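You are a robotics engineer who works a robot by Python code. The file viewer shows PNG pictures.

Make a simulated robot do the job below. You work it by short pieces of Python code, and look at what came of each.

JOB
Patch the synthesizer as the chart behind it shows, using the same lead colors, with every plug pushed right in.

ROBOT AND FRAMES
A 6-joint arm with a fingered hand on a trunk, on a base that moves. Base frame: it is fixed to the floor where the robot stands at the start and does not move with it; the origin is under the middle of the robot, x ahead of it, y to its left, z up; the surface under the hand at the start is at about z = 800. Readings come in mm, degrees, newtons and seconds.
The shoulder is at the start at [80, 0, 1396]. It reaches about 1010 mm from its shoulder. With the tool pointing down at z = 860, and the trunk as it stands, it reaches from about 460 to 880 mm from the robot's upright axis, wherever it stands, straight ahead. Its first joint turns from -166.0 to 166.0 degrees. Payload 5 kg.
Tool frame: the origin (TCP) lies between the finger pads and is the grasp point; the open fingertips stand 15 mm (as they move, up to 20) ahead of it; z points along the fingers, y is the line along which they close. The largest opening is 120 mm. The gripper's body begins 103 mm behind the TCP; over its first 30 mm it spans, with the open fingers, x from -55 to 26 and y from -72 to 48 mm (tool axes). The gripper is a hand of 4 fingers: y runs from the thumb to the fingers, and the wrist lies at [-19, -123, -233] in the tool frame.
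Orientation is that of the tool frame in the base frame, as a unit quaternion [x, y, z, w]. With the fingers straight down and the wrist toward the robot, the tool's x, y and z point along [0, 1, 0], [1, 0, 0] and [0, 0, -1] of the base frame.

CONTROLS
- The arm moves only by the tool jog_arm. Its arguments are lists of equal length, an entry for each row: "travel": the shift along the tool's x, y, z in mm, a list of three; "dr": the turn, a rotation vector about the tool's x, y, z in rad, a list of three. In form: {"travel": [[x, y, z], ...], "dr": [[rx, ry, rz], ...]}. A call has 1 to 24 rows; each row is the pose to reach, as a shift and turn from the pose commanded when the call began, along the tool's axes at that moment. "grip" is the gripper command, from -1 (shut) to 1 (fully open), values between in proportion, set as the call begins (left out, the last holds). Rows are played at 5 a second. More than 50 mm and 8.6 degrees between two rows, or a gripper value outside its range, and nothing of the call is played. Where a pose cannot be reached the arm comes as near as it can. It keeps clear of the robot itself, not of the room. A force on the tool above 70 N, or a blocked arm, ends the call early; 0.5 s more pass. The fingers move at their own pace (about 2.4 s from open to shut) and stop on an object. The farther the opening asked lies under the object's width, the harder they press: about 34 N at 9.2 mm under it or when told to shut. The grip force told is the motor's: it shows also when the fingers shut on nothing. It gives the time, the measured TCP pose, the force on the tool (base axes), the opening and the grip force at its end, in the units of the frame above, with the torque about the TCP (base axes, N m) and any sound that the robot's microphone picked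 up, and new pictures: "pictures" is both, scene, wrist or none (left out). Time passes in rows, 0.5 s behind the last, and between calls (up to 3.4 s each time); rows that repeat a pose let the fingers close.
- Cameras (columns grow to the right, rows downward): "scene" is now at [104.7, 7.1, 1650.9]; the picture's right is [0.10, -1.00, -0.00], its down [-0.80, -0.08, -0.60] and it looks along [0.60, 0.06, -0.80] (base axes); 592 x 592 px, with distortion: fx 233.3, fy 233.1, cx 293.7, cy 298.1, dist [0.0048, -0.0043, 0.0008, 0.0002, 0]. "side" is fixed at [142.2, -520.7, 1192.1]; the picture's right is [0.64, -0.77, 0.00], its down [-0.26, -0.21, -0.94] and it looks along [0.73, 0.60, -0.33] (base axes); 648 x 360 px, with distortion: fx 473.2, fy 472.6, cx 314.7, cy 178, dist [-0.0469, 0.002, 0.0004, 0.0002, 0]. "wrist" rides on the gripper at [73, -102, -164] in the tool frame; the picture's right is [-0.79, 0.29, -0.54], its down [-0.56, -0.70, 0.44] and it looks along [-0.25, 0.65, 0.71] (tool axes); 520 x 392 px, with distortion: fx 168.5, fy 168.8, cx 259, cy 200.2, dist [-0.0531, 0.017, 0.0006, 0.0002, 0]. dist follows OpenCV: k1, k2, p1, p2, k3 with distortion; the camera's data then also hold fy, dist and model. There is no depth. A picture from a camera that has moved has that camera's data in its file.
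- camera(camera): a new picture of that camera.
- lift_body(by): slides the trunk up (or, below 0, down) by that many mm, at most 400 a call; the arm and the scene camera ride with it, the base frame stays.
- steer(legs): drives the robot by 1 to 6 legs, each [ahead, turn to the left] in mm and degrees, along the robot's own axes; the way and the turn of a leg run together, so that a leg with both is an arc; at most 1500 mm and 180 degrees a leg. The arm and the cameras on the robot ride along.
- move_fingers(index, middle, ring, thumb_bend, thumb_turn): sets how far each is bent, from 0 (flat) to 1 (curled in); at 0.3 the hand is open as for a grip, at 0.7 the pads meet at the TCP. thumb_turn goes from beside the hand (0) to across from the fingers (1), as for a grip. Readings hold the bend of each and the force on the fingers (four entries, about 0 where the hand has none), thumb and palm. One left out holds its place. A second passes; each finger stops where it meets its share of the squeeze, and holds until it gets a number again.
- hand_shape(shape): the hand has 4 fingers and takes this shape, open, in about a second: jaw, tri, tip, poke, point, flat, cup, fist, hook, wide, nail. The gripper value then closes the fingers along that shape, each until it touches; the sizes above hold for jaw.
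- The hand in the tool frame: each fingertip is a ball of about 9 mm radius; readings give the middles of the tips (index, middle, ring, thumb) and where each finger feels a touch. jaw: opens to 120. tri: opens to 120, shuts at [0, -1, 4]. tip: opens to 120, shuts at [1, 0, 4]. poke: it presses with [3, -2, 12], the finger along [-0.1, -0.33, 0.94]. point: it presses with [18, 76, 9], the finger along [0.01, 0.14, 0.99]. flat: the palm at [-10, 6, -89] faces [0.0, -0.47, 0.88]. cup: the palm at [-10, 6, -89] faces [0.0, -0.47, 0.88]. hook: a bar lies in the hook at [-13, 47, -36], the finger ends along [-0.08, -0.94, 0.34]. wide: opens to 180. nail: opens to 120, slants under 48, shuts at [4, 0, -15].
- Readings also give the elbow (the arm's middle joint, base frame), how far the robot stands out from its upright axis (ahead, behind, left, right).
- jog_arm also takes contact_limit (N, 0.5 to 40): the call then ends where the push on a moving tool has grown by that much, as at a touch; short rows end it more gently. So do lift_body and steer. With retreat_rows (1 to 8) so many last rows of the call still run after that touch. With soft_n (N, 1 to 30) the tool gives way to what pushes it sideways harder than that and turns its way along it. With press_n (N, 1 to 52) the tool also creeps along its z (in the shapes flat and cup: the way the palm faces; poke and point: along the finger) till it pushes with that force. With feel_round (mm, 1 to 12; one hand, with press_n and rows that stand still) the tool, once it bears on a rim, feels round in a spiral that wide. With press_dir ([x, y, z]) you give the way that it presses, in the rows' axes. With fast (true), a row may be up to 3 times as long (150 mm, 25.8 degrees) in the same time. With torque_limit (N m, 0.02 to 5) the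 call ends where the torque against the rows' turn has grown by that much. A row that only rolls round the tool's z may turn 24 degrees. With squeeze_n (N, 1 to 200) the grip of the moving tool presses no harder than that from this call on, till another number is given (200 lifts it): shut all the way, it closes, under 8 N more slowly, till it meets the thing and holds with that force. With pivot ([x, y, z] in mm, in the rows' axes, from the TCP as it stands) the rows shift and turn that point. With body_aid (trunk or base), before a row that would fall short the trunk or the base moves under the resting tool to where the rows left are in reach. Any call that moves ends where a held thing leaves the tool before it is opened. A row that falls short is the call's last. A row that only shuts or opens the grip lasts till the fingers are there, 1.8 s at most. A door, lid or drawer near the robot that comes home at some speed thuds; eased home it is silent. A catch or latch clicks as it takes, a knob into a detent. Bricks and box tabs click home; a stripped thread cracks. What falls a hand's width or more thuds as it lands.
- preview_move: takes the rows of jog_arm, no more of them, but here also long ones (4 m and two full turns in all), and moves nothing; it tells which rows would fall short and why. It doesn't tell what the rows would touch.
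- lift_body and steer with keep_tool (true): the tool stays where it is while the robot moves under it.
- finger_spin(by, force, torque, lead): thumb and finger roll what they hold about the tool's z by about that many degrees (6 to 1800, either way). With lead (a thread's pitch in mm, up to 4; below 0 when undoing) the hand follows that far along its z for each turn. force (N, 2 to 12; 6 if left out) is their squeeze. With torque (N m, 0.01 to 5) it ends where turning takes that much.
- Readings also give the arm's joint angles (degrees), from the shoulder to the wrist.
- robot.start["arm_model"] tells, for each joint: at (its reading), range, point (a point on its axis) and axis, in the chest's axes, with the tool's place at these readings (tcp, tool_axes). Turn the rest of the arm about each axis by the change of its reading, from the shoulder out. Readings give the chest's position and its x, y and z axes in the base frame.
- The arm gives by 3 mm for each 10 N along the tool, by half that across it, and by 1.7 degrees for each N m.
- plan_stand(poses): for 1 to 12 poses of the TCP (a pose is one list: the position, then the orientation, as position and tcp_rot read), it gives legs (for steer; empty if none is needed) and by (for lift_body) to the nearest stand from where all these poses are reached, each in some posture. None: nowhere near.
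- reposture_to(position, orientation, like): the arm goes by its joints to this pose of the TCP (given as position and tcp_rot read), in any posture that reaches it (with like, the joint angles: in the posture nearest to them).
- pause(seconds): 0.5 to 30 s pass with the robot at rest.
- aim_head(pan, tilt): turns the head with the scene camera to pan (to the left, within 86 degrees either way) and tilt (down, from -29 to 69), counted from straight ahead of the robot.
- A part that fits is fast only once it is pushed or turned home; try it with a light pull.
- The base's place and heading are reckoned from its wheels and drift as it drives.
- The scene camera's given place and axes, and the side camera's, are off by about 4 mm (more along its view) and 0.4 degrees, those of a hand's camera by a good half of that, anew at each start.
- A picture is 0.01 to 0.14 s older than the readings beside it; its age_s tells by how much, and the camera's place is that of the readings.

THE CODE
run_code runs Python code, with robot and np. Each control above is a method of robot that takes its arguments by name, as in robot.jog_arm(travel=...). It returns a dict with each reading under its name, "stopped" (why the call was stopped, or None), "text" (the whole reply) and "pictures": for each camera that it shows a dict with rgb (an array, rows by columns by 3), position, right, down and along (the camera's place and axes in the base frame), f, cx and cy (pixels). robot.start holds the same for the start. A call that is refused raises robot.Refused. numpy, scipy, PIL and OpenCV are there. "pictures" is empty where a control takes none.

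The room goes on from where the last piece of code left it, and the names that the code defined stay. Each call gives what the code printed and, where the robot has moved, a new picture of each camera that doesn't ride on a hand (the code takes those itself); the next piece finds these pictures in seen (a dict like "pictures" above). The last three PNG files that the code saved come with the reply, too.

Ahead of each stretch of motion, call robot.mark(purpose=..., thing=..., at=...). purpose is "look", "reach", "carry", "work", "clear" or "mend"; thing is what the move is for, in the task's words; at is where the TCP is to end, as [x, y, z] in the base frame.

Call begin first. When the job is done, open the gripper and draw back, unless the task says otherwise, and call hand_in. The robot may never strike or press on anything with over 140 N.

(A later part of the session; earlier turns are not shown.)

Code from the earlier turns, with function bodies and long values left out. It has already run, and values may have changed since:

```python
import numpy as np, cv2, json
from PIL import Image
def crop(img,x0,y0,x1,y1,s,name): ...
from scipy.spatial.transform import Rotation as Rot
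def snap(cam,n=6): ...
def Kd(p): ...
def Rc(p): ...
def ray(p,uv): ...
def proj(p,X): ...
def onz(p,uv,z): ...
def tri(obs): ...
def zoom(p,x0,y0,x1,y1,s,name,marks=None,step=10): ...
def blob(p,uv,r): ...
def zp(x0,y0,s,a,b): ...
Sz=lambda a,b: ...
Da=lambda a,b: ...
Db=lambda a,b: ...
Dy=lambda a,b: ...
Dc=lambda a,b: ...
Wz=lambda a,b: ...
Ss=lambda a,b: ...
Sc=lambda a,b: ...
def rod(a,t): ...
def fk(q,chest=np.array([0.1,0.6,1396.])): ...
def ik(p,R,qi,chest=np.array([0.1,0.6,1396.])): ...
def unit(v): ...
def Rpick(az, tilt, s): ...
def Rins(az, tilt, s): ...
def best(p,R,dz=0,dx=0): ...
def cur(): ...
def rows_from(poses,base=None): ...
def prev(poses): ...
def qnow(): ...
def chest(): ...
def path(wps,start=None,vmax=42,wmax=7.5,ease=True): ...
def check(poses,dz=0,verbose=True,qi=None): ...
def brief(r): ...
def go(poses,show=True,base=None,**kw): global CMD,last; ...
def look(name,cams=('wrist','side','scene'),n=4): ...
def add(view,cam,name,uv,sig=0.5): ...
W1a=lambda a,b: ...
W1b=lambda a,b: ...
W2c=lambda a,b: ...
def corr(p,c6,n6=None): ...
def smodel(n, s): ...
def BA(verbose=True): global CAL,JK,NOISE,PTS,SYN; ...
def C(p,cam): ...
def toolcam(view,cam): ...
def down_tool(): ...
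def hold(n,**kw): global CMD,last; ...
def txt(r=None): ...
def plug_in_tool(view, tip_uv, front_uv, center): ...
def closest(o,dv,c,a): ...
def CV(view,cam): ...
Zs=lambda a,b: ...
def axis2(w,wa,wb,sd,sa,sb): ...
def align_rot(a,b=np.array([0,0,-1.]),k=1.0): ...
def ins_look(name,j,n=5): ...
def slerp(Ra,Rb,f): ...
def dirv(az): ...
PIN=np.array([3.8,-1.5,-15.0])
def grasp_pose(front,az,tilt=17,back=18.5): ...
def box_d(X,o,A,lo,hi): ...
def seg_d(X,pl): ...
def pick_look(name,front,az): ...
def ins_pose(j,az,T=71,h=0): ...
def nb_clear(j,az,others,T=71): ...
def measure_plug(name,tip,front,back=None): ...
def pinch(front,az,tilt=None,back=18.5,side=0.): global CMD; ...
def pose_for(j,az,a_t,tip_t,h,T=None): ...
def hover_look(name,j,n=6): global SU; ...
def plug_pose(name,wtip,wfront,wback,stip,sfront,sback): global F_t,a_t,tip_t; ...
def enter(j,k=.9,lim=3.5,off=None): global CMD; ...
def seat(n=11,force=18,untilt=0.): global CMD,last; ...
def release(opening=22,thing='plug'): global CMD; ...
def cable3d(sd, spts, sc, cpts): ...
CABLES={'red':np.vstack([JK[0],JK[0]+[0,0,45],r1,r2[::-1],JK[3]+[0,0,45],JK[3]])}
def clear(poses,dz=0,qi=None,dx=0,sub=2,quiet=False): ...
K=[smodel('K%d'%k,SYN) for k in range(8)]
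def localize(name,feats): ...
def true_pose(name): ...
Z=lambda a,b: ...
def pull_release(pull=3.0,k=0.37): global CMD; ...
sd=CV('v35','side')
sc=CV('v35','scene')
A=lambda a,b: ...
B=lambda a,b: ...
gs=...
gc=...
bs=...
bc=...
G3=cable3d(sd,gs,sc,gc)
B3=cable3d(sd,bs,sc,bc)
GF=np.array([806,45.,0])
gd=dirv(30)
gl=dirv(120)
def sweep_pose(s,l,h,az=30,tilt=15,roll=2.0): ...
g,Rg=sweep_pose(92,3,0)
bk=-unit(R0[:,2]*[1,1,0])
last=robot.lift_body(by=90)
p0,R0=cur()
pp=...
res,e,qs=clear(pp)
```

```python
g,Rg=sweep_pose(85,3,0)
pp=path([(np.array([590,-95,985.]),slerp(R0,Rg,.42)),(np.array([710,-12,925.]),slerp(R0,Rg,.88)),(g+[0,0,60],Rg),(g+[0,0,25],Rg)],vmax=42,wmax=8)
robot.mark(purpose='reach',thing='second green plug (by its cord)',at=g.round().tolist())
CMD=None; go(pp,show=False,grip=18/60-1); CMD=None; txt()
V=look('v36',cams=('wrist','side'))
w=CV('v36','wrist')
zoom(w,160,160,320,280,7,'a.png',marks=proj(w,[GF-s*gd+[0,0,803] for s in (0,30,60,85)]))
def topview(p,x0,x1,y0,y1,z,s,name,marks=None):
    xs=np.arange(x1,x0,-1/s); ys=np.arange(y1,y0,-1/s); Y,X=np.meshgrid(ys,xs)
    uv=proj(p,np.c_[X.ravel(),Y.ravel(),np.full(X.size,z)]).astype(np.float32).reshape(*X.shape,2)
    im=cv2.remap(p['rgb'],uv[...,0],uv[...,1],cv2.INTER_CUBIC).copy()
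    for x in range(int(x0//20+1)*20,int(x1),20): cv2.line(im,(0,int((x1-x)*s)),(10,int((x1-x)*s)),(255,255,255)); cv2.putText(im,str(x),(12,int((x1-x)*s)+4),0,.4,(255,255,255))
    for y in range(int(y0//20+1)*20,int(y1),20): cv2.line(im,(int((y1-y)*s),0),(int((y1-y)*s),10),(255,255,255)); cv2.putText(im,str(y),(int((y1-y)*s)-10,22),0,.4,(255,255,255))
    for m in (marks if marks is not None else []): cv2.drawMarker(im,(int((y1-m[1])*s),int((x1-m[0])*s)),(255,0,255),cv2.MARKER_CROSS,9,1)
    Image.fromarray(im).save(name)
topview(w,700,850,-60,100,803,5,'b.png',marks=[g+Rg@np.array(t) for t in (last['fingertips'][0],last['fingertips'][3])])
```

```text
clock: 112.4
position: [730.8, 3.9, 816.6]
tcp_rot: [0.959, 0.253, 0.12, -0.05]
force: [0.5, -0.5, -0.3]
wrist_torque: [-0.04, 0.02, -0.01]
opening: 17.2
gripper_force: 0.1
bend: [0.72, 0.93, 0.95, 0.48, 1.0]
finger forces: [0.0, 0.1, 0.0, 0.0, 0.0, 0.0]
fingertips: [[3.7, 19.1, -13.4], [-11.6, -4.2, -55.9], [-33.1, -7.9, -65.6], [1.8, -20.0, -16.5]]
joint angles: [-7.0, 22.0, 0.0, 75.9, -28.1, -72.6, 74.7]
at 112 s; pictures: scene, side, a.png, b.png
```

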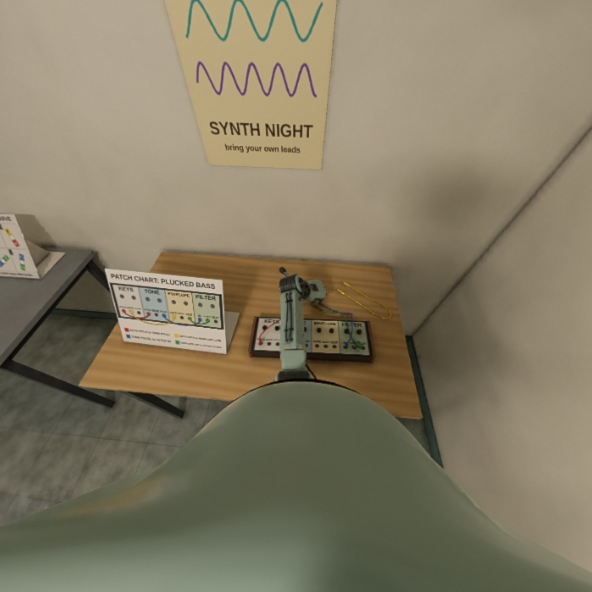

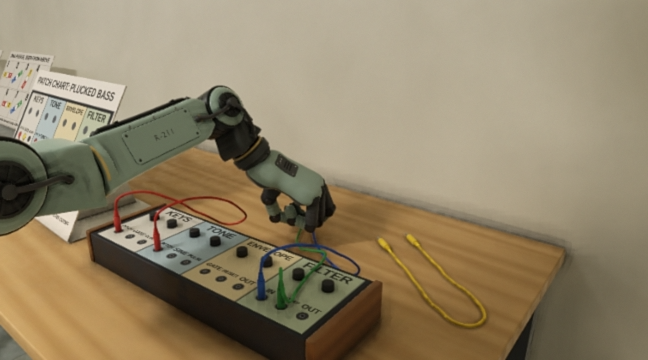

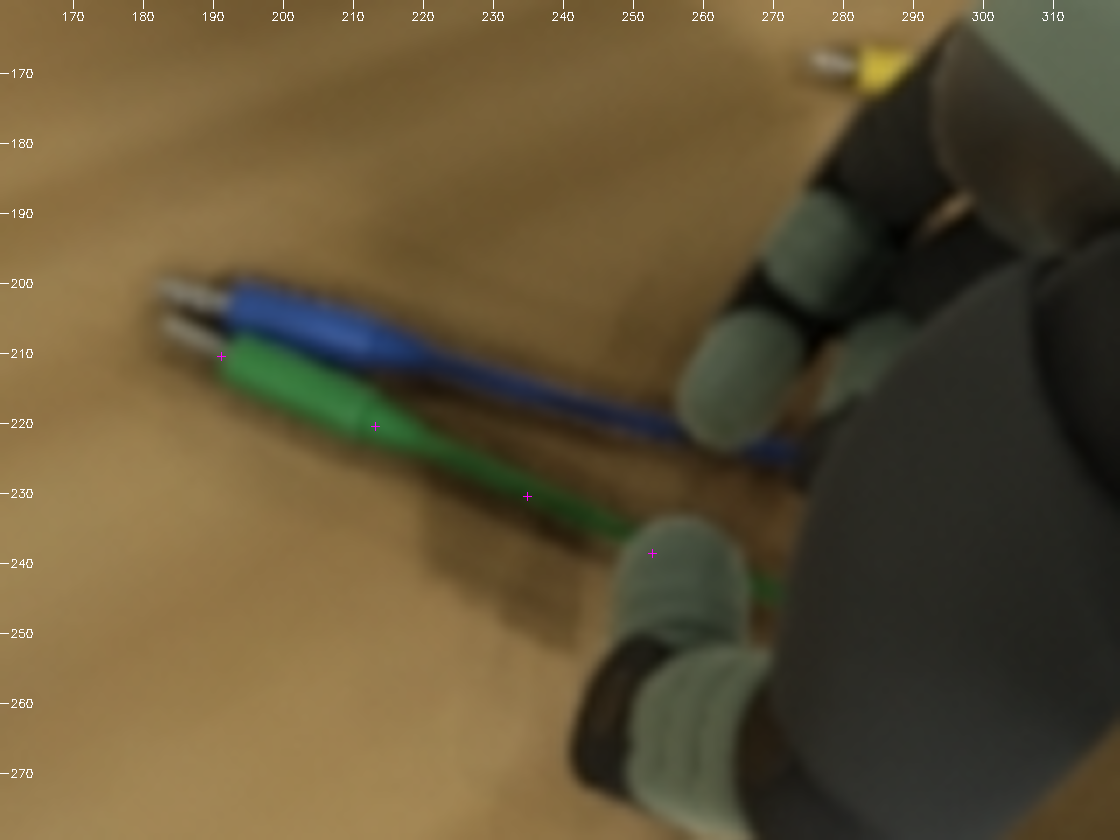

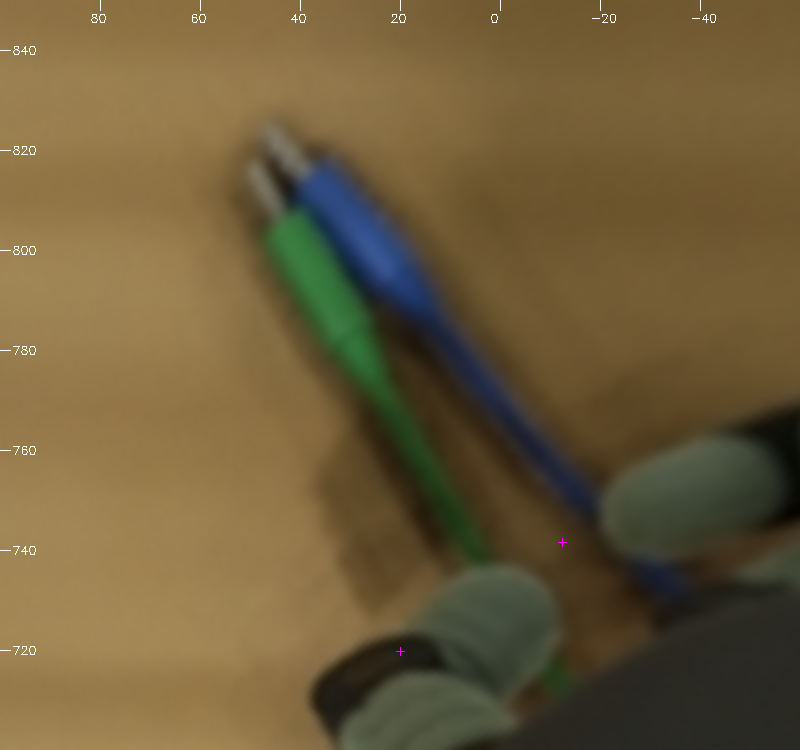

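```python
robot.mark(purpose='work',thing='second green plug (part it from the blue one)',at=sweep_pose(36,46,0)[0].round().tolist())
CMD=None
go([sweep_pose(89,5,14),sweep_pose(90,5,7),sweep_pose(90,5,2.5)],show=False); CMD=None
hold(3,press_n=2,press_dir=down_tool()); txt()
p0,R0=cur(); base0=sweep_pose(90,5,0)[0]
ps=[(p0+sweep_pose(s,l,0)[0]-base0,R0) for s,l in [(89,10),(86,17),(81,24),(74,30),(66,35),(58,39),(50,43),(43,46),(39,48)]]
go(ps,show=False,press_n=1.5,press_dir=down_tool()); CMD=None; txt()
V=look('v37',cams=('wrist','side'))
w=CV('v37','wrist'); p,R=cur()
zoom(w,180,160,320,280,7,'a.png')
topview(w,720,850,-20,130,804,5,'b.png',marks=[p+R@np.array(t) for t in (last['fingertips'][0],last['fingertips'][3])])
```

```text
clock: 114.2
position: [726.0, 1.6, 795.3]
tcp_rot: [0.958, 0.253, 0.122, -0.048]
force: [-1.0, 0.0, 2.4]
mean force: [-0.06, -0.11, 0.46]
wrist_torque: [-0.03, -0.02, -0.01]
opening: 17.3
gripper_force: 0.0
bend: [0.72, 0.93, 0.95, 0.48, 1.0]
finger forces: [0.1, 0.0, 0.0, 0.0, 0.1, 0.0]
fingertips: [[4.7, 17.3, -14.8], [-11.6, -4.2, -55.9], [-33.1, -7.9, -65.6], [1.8, -20.0, -16.5]]
joint angles: [-7.0, 21.1, 0.0, 73.5, -28.8, -69.6, 76.4]
clock: 116.4
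position: [749.6, 67.3, 795.2]
tcp_rot: [0.959, 0.253, 0.121, -0.048]
force: [-0.1, -0.8, 1.2]
wrist_torque: [-0.03, -0.01, -0.03]
opening: 17.6
gripper_force: 0.1
bend: [0.73, 0.93, 0.95, 0.48, 1.0]
finger forces: [0.1, 0.1, 0.0, 0.0, 0.1, 0.0]
fingertips: [[3.9, 17.0, -14.2], [-11.6, -4.2, -55.9], [-33.1, -7.9, -65.6], [1.8, -20.0, -16.5]]
joint angles: [-13.2, 26.8, 0.0, 64.6, -31.7, -69.9, 83.8]
at 116 s; pictures: scene, side, a.png, b.png
```

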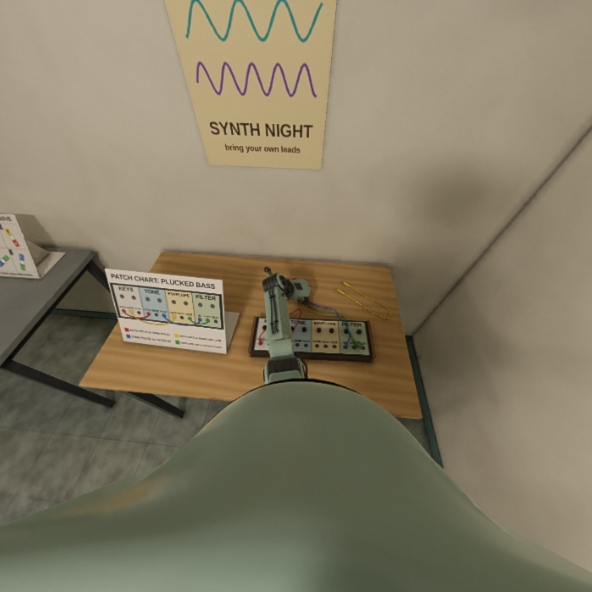

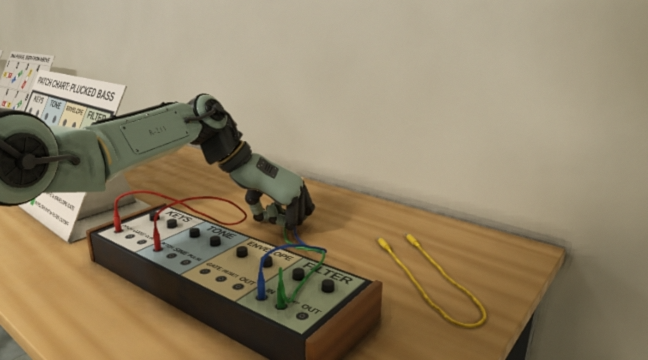

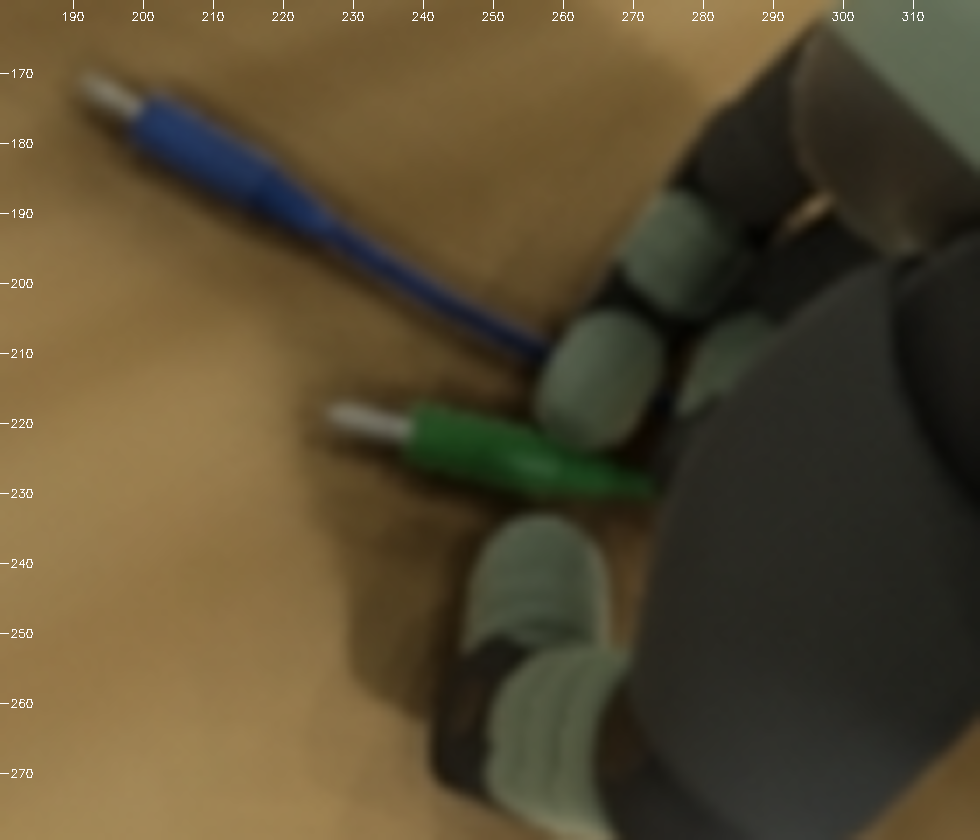

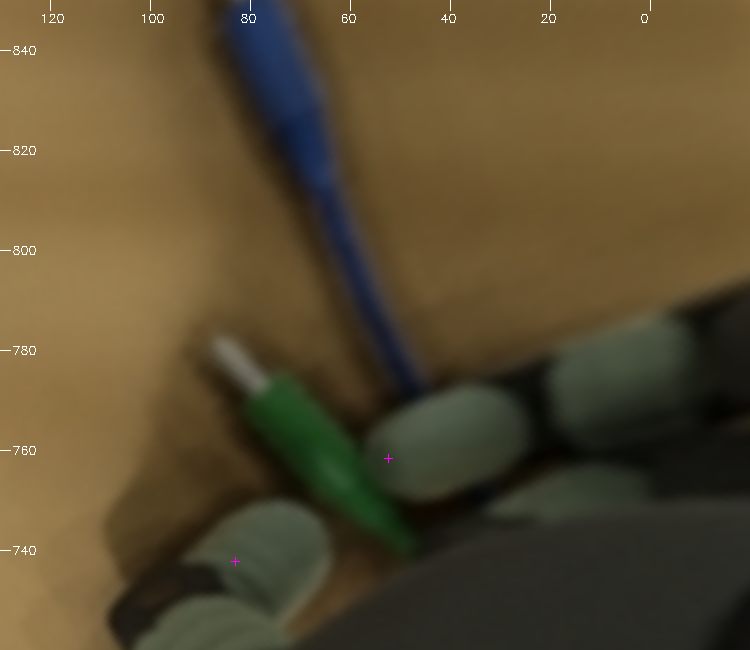

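```python
Z2=lambda a,b:zp(180,160,7,a,b)
P=onz(w,[Z2(335,412),Z2(413,428),Z2(655,490)],804.7); v=P[0]-P[2]; az=np.degrees(np.arctan2(v[1],v[0])); print(P.round(1),az)
f=P[1]; azh=az-2
g,Rg=grasp_pose(f-18.5*dirv(az)+18.5*dirv(azh),azh,21); g=g+Rg[:,1]*(-2.0)
robot.mark(purpose='reach',thing='second green plug',at=g.round().tolist())
p0,R0=cur(); print(g-p0)
CMD=None; go([(p0+[0,0,2.5],R0),((p0+g)/2+[0,0,4],slerp(R0,Rg,.55)),(g+[0,0,3.5],Rg)],show=False); CMD=None
hold(3,press_n=3,press_dir=down_tool()); txt()
V=look('v38',cams=('wrist',)); zoom(V['wrist'],200,180,310,270,9,'a.png')
```

```text
[[781.4  86.4 804.7]
 [772.   77.1 804.7]
 [739.4  48.  804.7]] 42.44403731735779
[ 9.82880259 -1.15068267 -1.76550461]
clock: 118.2
position: [759.9, 64.2, 794.8]
tcp_rot: [0.923, 0.338, 0.172, -0.065]
force: [0.7, 0.3, 1.5]
mean force: [-0.43, 0.44, 0.82]
wrist_torque: [0.01, -0.01, 0.01]
opening: 17.6
gripper_force: 0.1
bend: [0.73, 0.93, 0.95, 0.48, 1.0]
finger forces: [0.0, 0.0, 0.0, 0.1, 1.8, 0.0]
fingertips: [[3.9, 17.0, -14.2], [-11.6, -4.2, -55.9], [-33.1, -7.9, -65.6], [2.0, -18.8, -17.3]]
touch: [-, -, -, [-1.6, -11.1, -7.2]]
joint angles: [-9.9, 22.1, 0.0, 69.6, -25.9, -58.0, 74.0]
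at 118 s; pictures: scene, side, a.png
```

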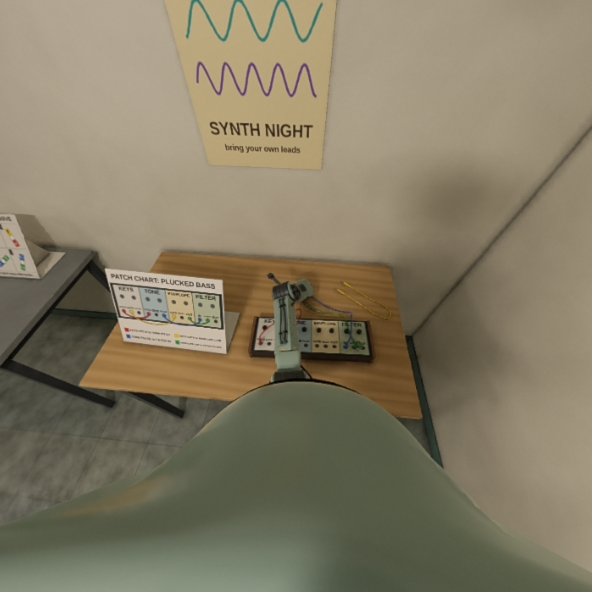

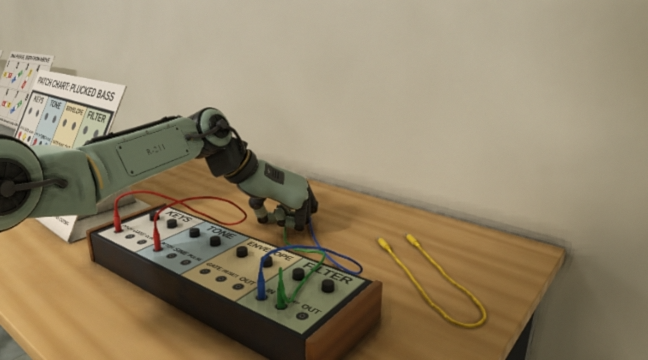

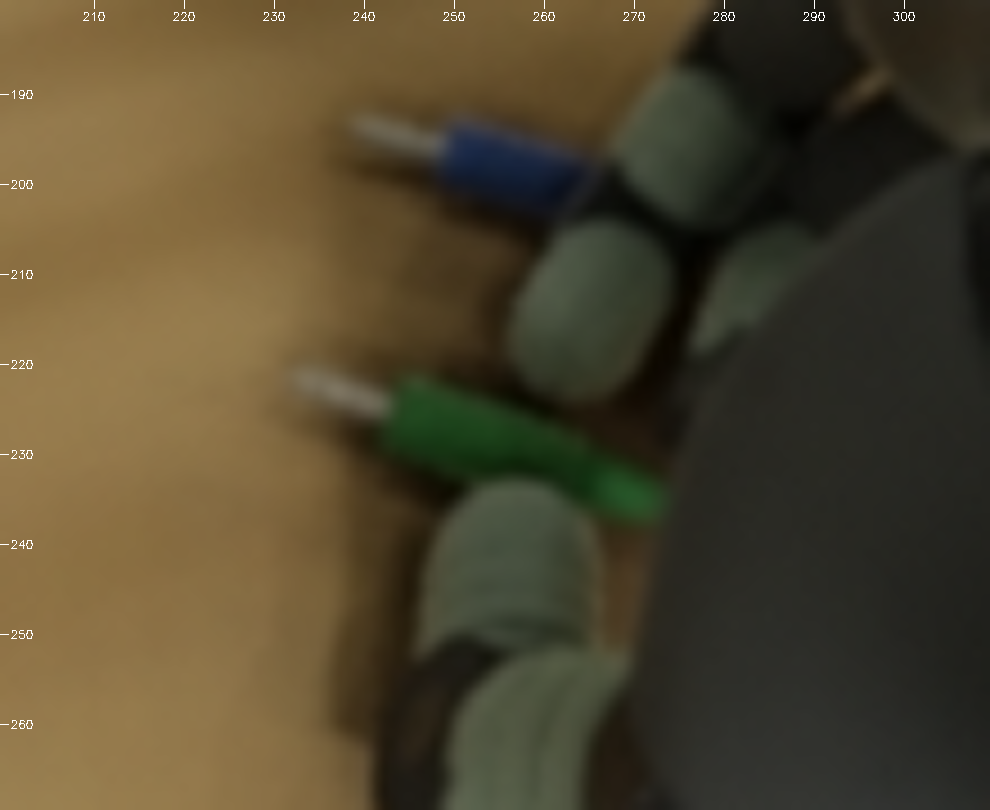

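```python
hold(4,grip=-1,squeeze_n=12,press_n=3,press_dir=down_tool()); txt()
V=look('v39',cams=('wrist',)); zoom(V['wrist'],210,190,310,270,9,'a.png')
CABLES['green']=CABLES['green'][:6]
a_t=unit([0.957,-0.03,0.285]); F_t=np.array([20.5,-2.5,-3.3]); tip_t=F_t+14*a_t
target,Ri=pose_for(8,-83,a_t,tip_t,15)
p0,R0=cur(); st=(p0+[0,0,13],R0)
pp=[(p0+[0,0,5],R0),st]+path([(p0+[-6,-10,65],slerp(R0,Ri,.04)),(np.array([690,-30,935.]),slerp(R0,Ri,.35)),(np.array([565,-100,955.]),slerp(R0,Ri,.8)),(target+[3,0,32],Ri),(target,Ri)],start=st,vmax=36,wmax=7.8)
clear(pp); print(len(pp),prev(pp+[(target-[0,0,30],Ri)]).split('\n')[0]); clear([(target-[0,0,30],Ri)])
```

```text
clock: 119.9
position: [758.9, 63.8, 795.4]
tcp_rot: [0.923, 0.338, 0.171, -0.065]
force: [-0.2, 0.2, 2.9]
mean force: [-0.1, 0.12, 2.62]
wrist_torque: [0.0, 0.05, -0.02]
opening: 4.1
gripper_force: 5.0
bend: [0.75, 0.96, 0.98, 0.48, 1.0]
finger forces: [4.0, 0.1, 0.0, 0.1, 5.3, 0.0]
fingertips: [[4.3, 9.2, -15.2], [-11.7, -3.7, -60.6], [-33.3, -7.4, -71.2], [3.3, -14.0, -17.2]]
touch: [[4.5, 3.1, -12.1], -, -, [1.1, -7.1, -10.4]]
joint angles: [-9.9, 22.1, 0.0, 69.5, -25.9, -58.0, 74.0]
ik err 0.0 q min [-18. -15.  71. -74. -82.  -6.] q max [ -9.  22. 116. -25. -59.  73.] end [-18. -15. 110. -74. -64.   0.]
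{'chart': (138.8, 'camb', 8), 'strut': (177.4, 'camb', 0), 'synth': (38.4, 'itip', 18), 'knobs': (34.6, 'iPIP', 18), 'table': (6.5, 'itip', 0), 'wall': (196.3, 'iPIP', 1), 'red': (26.9, 'palm', 18), 'green': (67.3, 'ttip', 18), 'blue': (36.4, 'ttip', 18)}
19 every row is in reach
ik err 0.0 q min [-18. -15. 104. -77. -63.   6.] q max [-18. -15. 104. -77. -63.   6.] end [-18. -15. 104. -77. -63.   6.]
{'chart': (209.6, 'wrist', 0), 'strut': (232.3, 'wrist', 0), 'synth': (8.4, 'itip', 0), 'knobs': (11.4, 'iPIP', 0), 'table': (24.0, 'camb', 0), 'wall': (448.3, 'iPIP', 0), 'red': (18.7, 'palm2', 0), 'green': (67.2, 'ttip', 0), 'blue': (36.4, 'ttip', 0)}
at 120 s; pictures: scene, side, a.png
```

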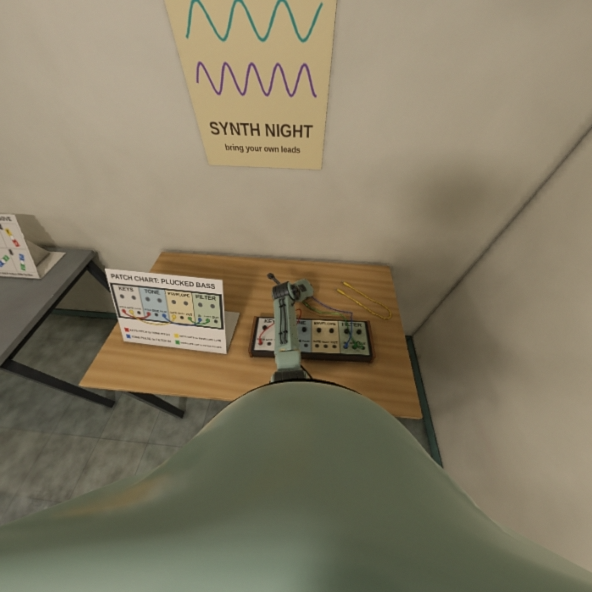

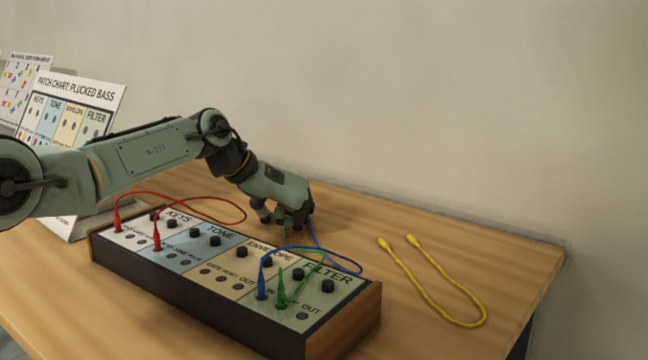

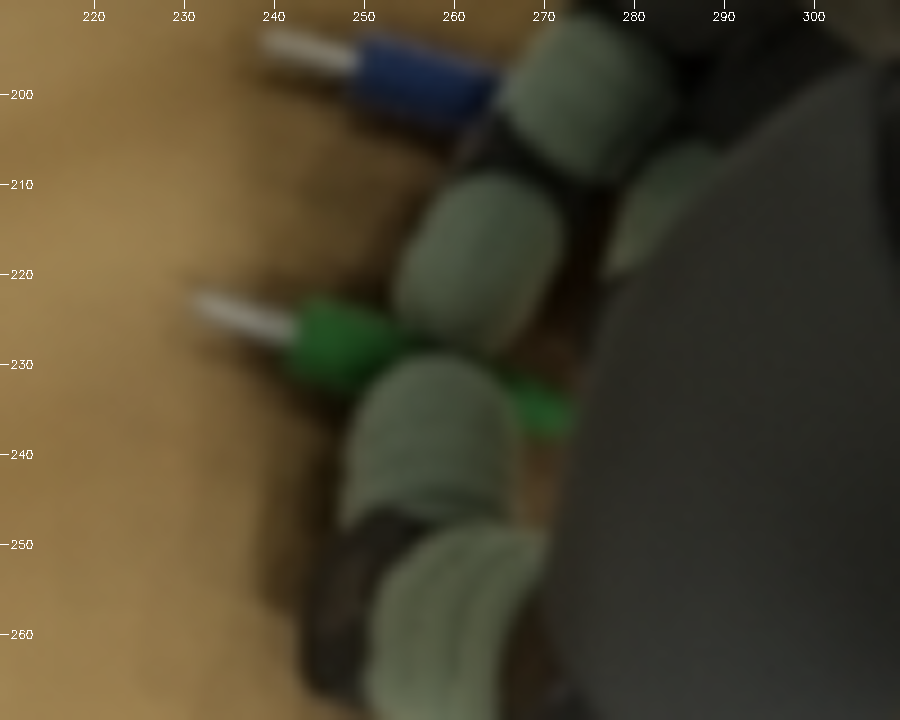

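```python
target,Ri=pose_for(8,-85,a_t,tip_t,15)
pp=[(p0+[0,0,5],R0),st]+path([(p0+[-6,-10,65],slerp(R0,Ri,.04)),(np.array([690,-30,935.]),slerp(R0,Ri,.35)),(np.array([565,-100,955.]),slerp(R0,Ri,.8)),(target+[3,0,32],Ri),(target,Ri)],start=st,vmax=36,wmax=7.8)
robot.mark(purpose='carry',thing='second green plug to ENVELOPE OUT',at=target.round().tolist())
CMD=None; go(pp,show=False); txt(); CMD=None
hover_look('v40',8)
w=CV('v40','wrist'); zoom(w,170,40,330,270,5,'c.png',marks=proj(w,np.vstack([K,JK])),step=20)
```

```text
clock: 124.2
position: [490.4, -115.9, 897.1]
tcp_rot: [0.547, 0.586, -0.395, 0.449]
force: [0.1, 0.0, 0.3]
wrist_torque: [-0.02, -0.02, -0.01]
opening: 0.6
gripper_force: 5.3
bend: [0.75, 1.0, 1.0, 0.48, 1.0]
finger forces: [6.0, 0.0, 0.1, 0.0, 5.6, 0.0]
fingertips: [[4.8, 7.9, -14.2], [-10.8, -3.2, -69.2], [-33.0, -4.7, -77.6], [3.0, -14.0, -16.0]]
touch: [[3.4, 2.5, -10.3], -, -, [2.6, -6.9, -10.5]]
joint angles: [-18.7, -13.9, 0.0, 108.2, -74.9, -66.6, 1.3]
at 124 s; pictures: scene, side, a.png, b.png, c.png
```

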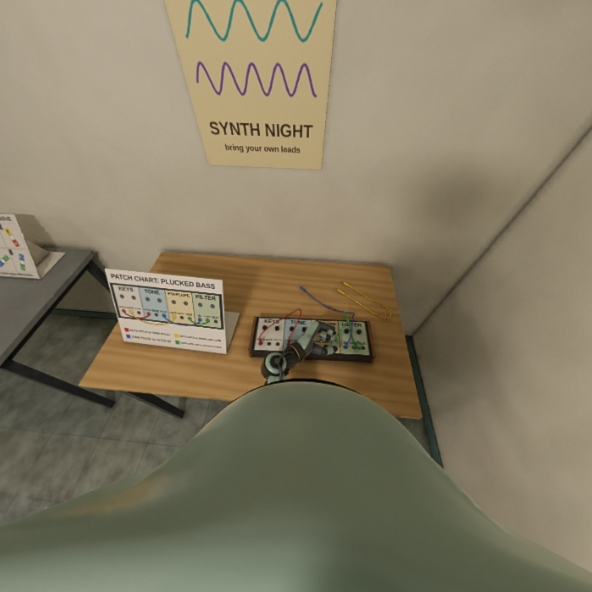

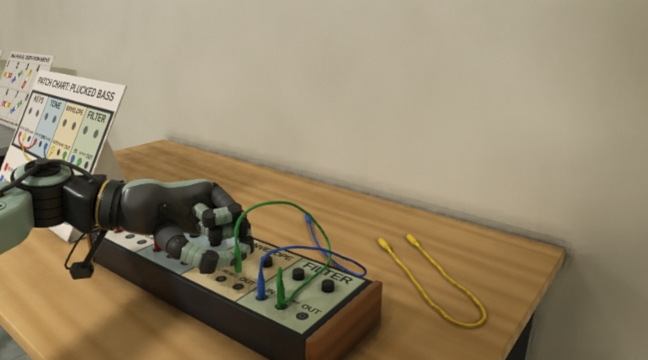

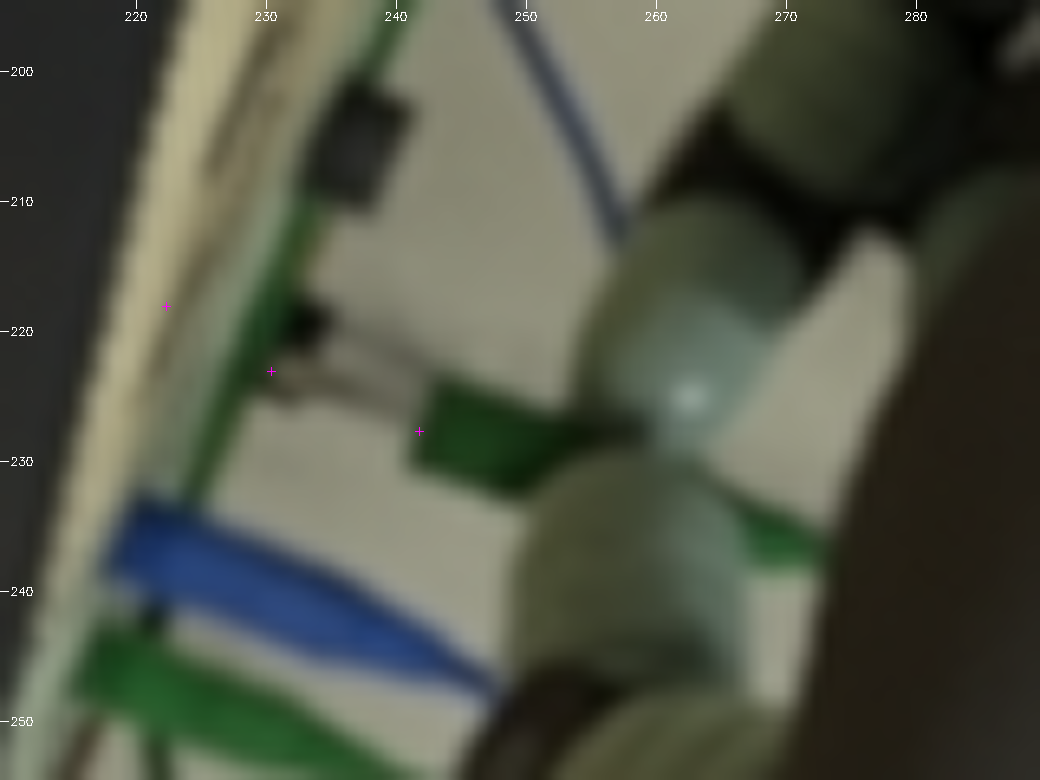

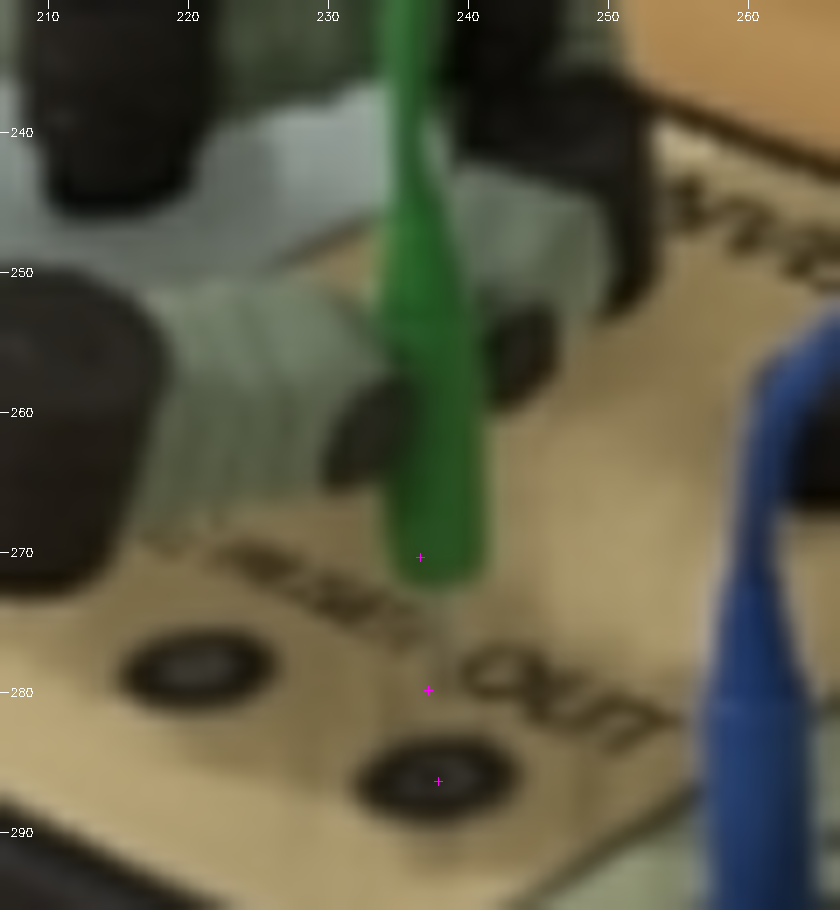

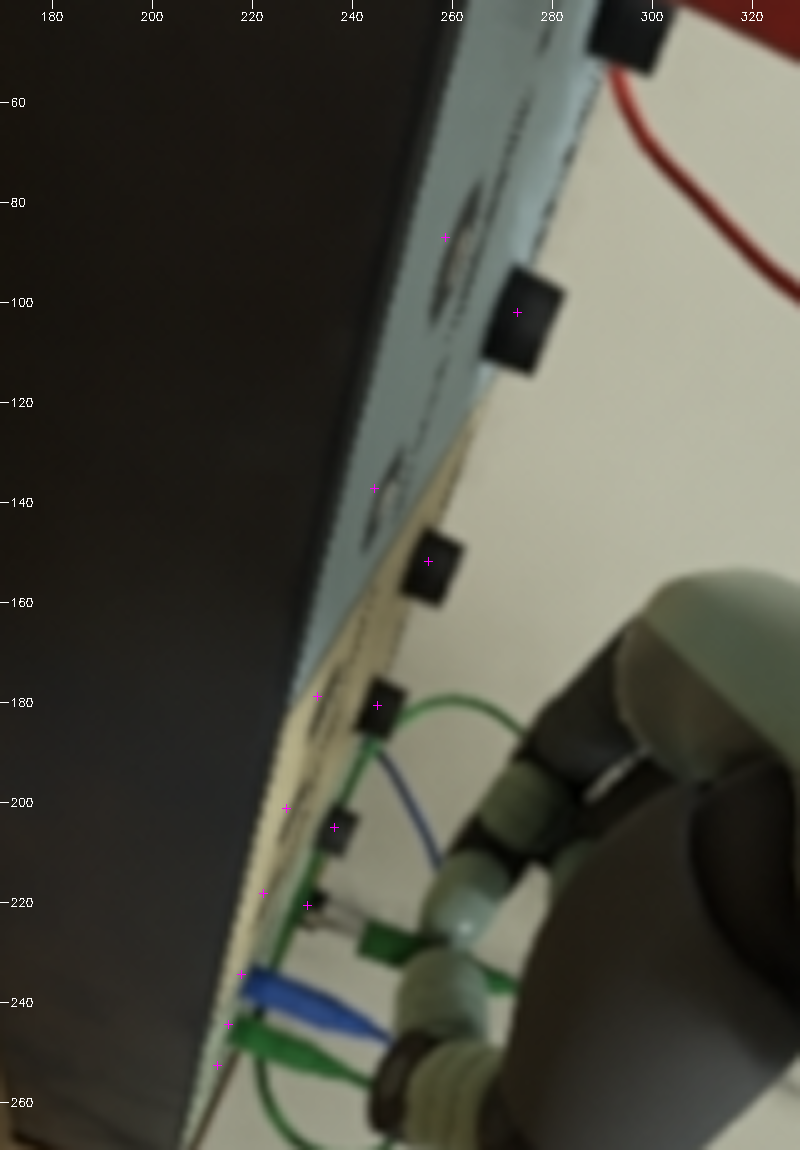

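```python
localize('v40',[('K3',Z(523,320)),('K4',Z(432,567)),('K5',Z(381,709)),('K6',Z(337,831)),('J4',Z(457,253)),('J5',Z(383,499)),('J6',Z(325,703))])
F,a=plug_pose('v40',(285,378),(422,419),(810,548),(440,660),(436,566),(408,150))
print('tip rel jack',F+14*a-JK[8])
robot.mark(purpose='work',thing='second green plug into ENVELOPE OUT',at=(cur()[0]-[0,0,25]).round().tolist())
enter(8,k=.7); ins_look('v41',8)
```

```text
hand offset [-0.11  0.96 -1.81 -0.08 -0.05  0.01] res px [ 0.   0.1  0.2  0.1  0.   0.1  0.1 -0.1 -0.2 -0.1  0.1 -0.1 -0.2  0.1]
front [ 489.5 -107.1  876.7] [array([-0.1,  0. ]), array([ 0. , -0.1])] axis [-0.051 -0.055 -0.997] lean 4.3 tool [ 0.939 -0.084  0.332] [22.1 -0.7 -2.6]
tip rel jack [-0.08933644 -1.86733683  9.12139503]
camera height 28.873501425119798 tilt 71.44762919175703
clock: 126.7
position: [489.6, -115.2, 882.7]
tcp_rot: [0.561, 0.585, -0.374, 0.45]
force: [-0.7, 0.5, -2.8]
wrist_torque: [-0.02, -0.01, 0.02]
opening: 0.0
gripper_force: 10.7
shape: nail
bend: [0.75, 1.0, 1.0, 0.48, 1.0]
finger forces: [10.5, 0.0, 0.1, 0.0, 10.0, 0.0]
fingertips: [[4.8, 7.9, -14.2], [-10.8, -3.2, -69.2], [-33.0, -4.7, -77.6], [2.6, -13.1, -16.4]]
touch: [[3.0, 1.9, -9.0], -, -, [3.7, -7.3, -8.7]]
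joint angles: [-18.4, -14.5, 0.0, 106.6, -75.6, -65.3, 6.3]
elbow: [20.2, -20.5, 993.6]
joints allow a turn about the tool's z of: [90.0, -110.0]
trunk travel left (down, up): [-675.0, 165.0]
robot x, y, heading: [2.1, 0.3, 0.1]
stands out: [548.0, 296.0, 338.0, 338.0]
chest position: [0.3, 1.1, 1396.2]
chest axes: [[1.0, 0.0, -0.0001], [0.0, 1.0, 0.0], [0.0001, 0.0, 1.0]]
head pan, tilt: [5.6, 53.1]
stopped in row 10: the force on the tool changed by as much as was asked; the commanded pose now lies on the row's line, as far along as the tool got
tip rel jack [ 0.3  0.  -5. ] [-0.7, 0.5, -2.8]
front above panel (if not slipped) [0.5 0.3 9. ]
at 127 s; pictures: scene, side, a.png
```

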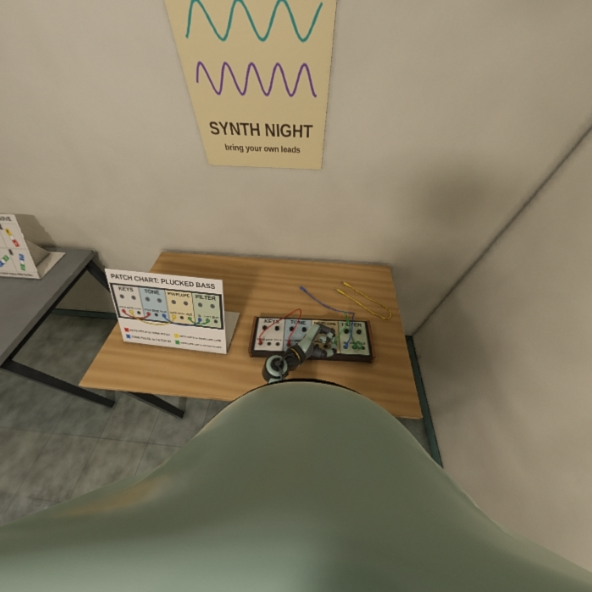

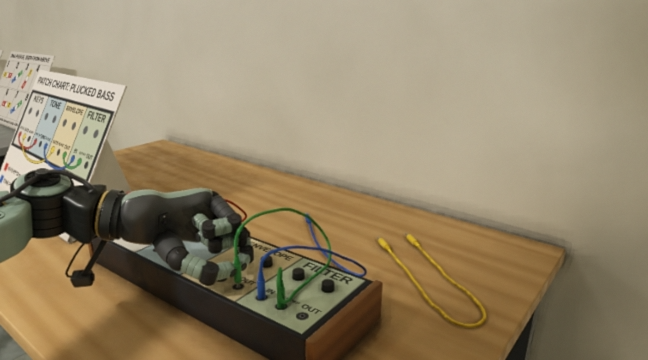

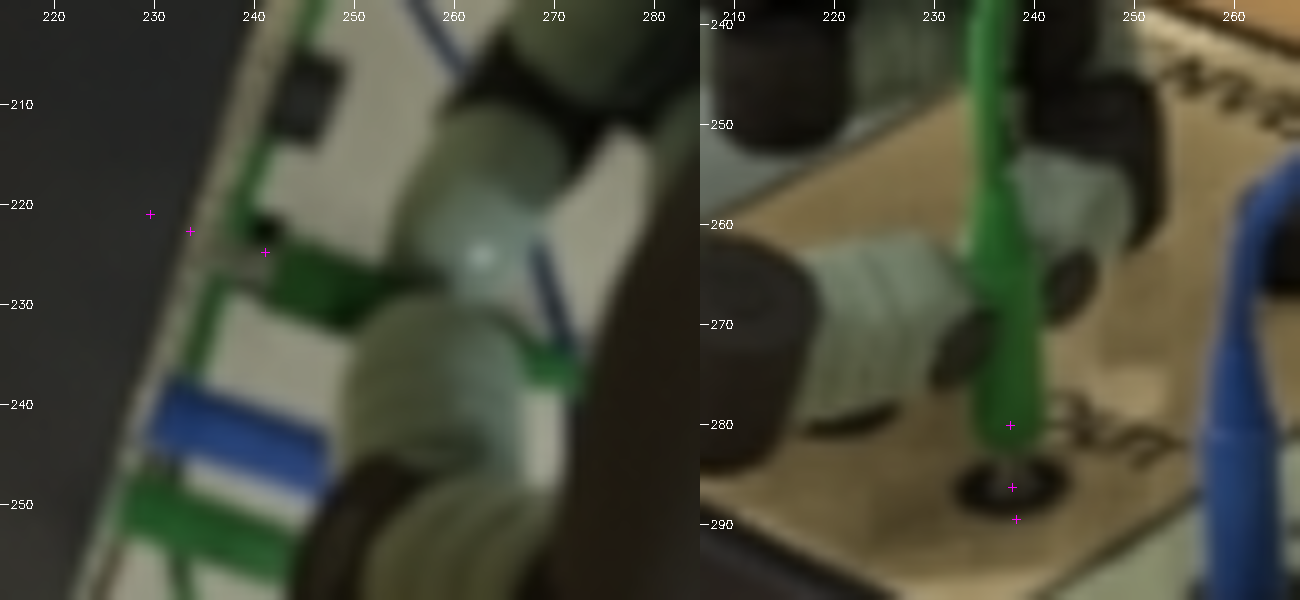

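```python
seat(11,18,0)
ins_look('v42',8)
if 'snap' in last['text']:
    pull_release(k=0.48)
    release(22,'green plug in ENVELOPE OUT')
    V=look('v43',cams=('side','scene'),n=8)
    zoom(V['side'],220,190,380,330,7,'b.png'); zoom(V['scene'],280,270,380,355,11,'c.png')
```

```text
clock: 129.1
position: [490.3, -114.0, 869.6]
tcp_rot: [0.564, 0.585, -0.37, 0.45]
force: [-4.8, 0.3, 17.0]
mean force: [-3.42, 0.75, 11.05]
wrist_torque: [0.16, 0.04, 0.04]
opening: 0.0
gripper_force: 25.3
bend: [0.75, 1.0, 1.0, 0.49, 1.0]
finger forces: [26.0, 0.0, 0.0, 0.0, 26.9, 0.0]
fingertips: [[5.0, 8.3, -12.7], [-10.9, -3.1, -70.1], [-33.0, -4.7, -77.6], [-0.7, -12.3, -17.3]]
touch: [[0.5, 2.9, -7.3], -, -, [0.6, -6.2, -9.2]]
joint angles: [-18.4, -14.2, 0.0, 104.3, -76.3, -64.6, 9.0]
heard: snap
front above panel (if not slipped) [ 1.4  1.7 -4. ]
pull [488.7, -114.1, 872.2] [0.0, -0.4, -6.5] []
open 20.3 [-0.1, -0.3, -0.7] [0.0, 0.1, 0.0, 0.0, 0.1, 0.0]
at 131 s; pictures: scene, side, a.png, b.png, c.png
```

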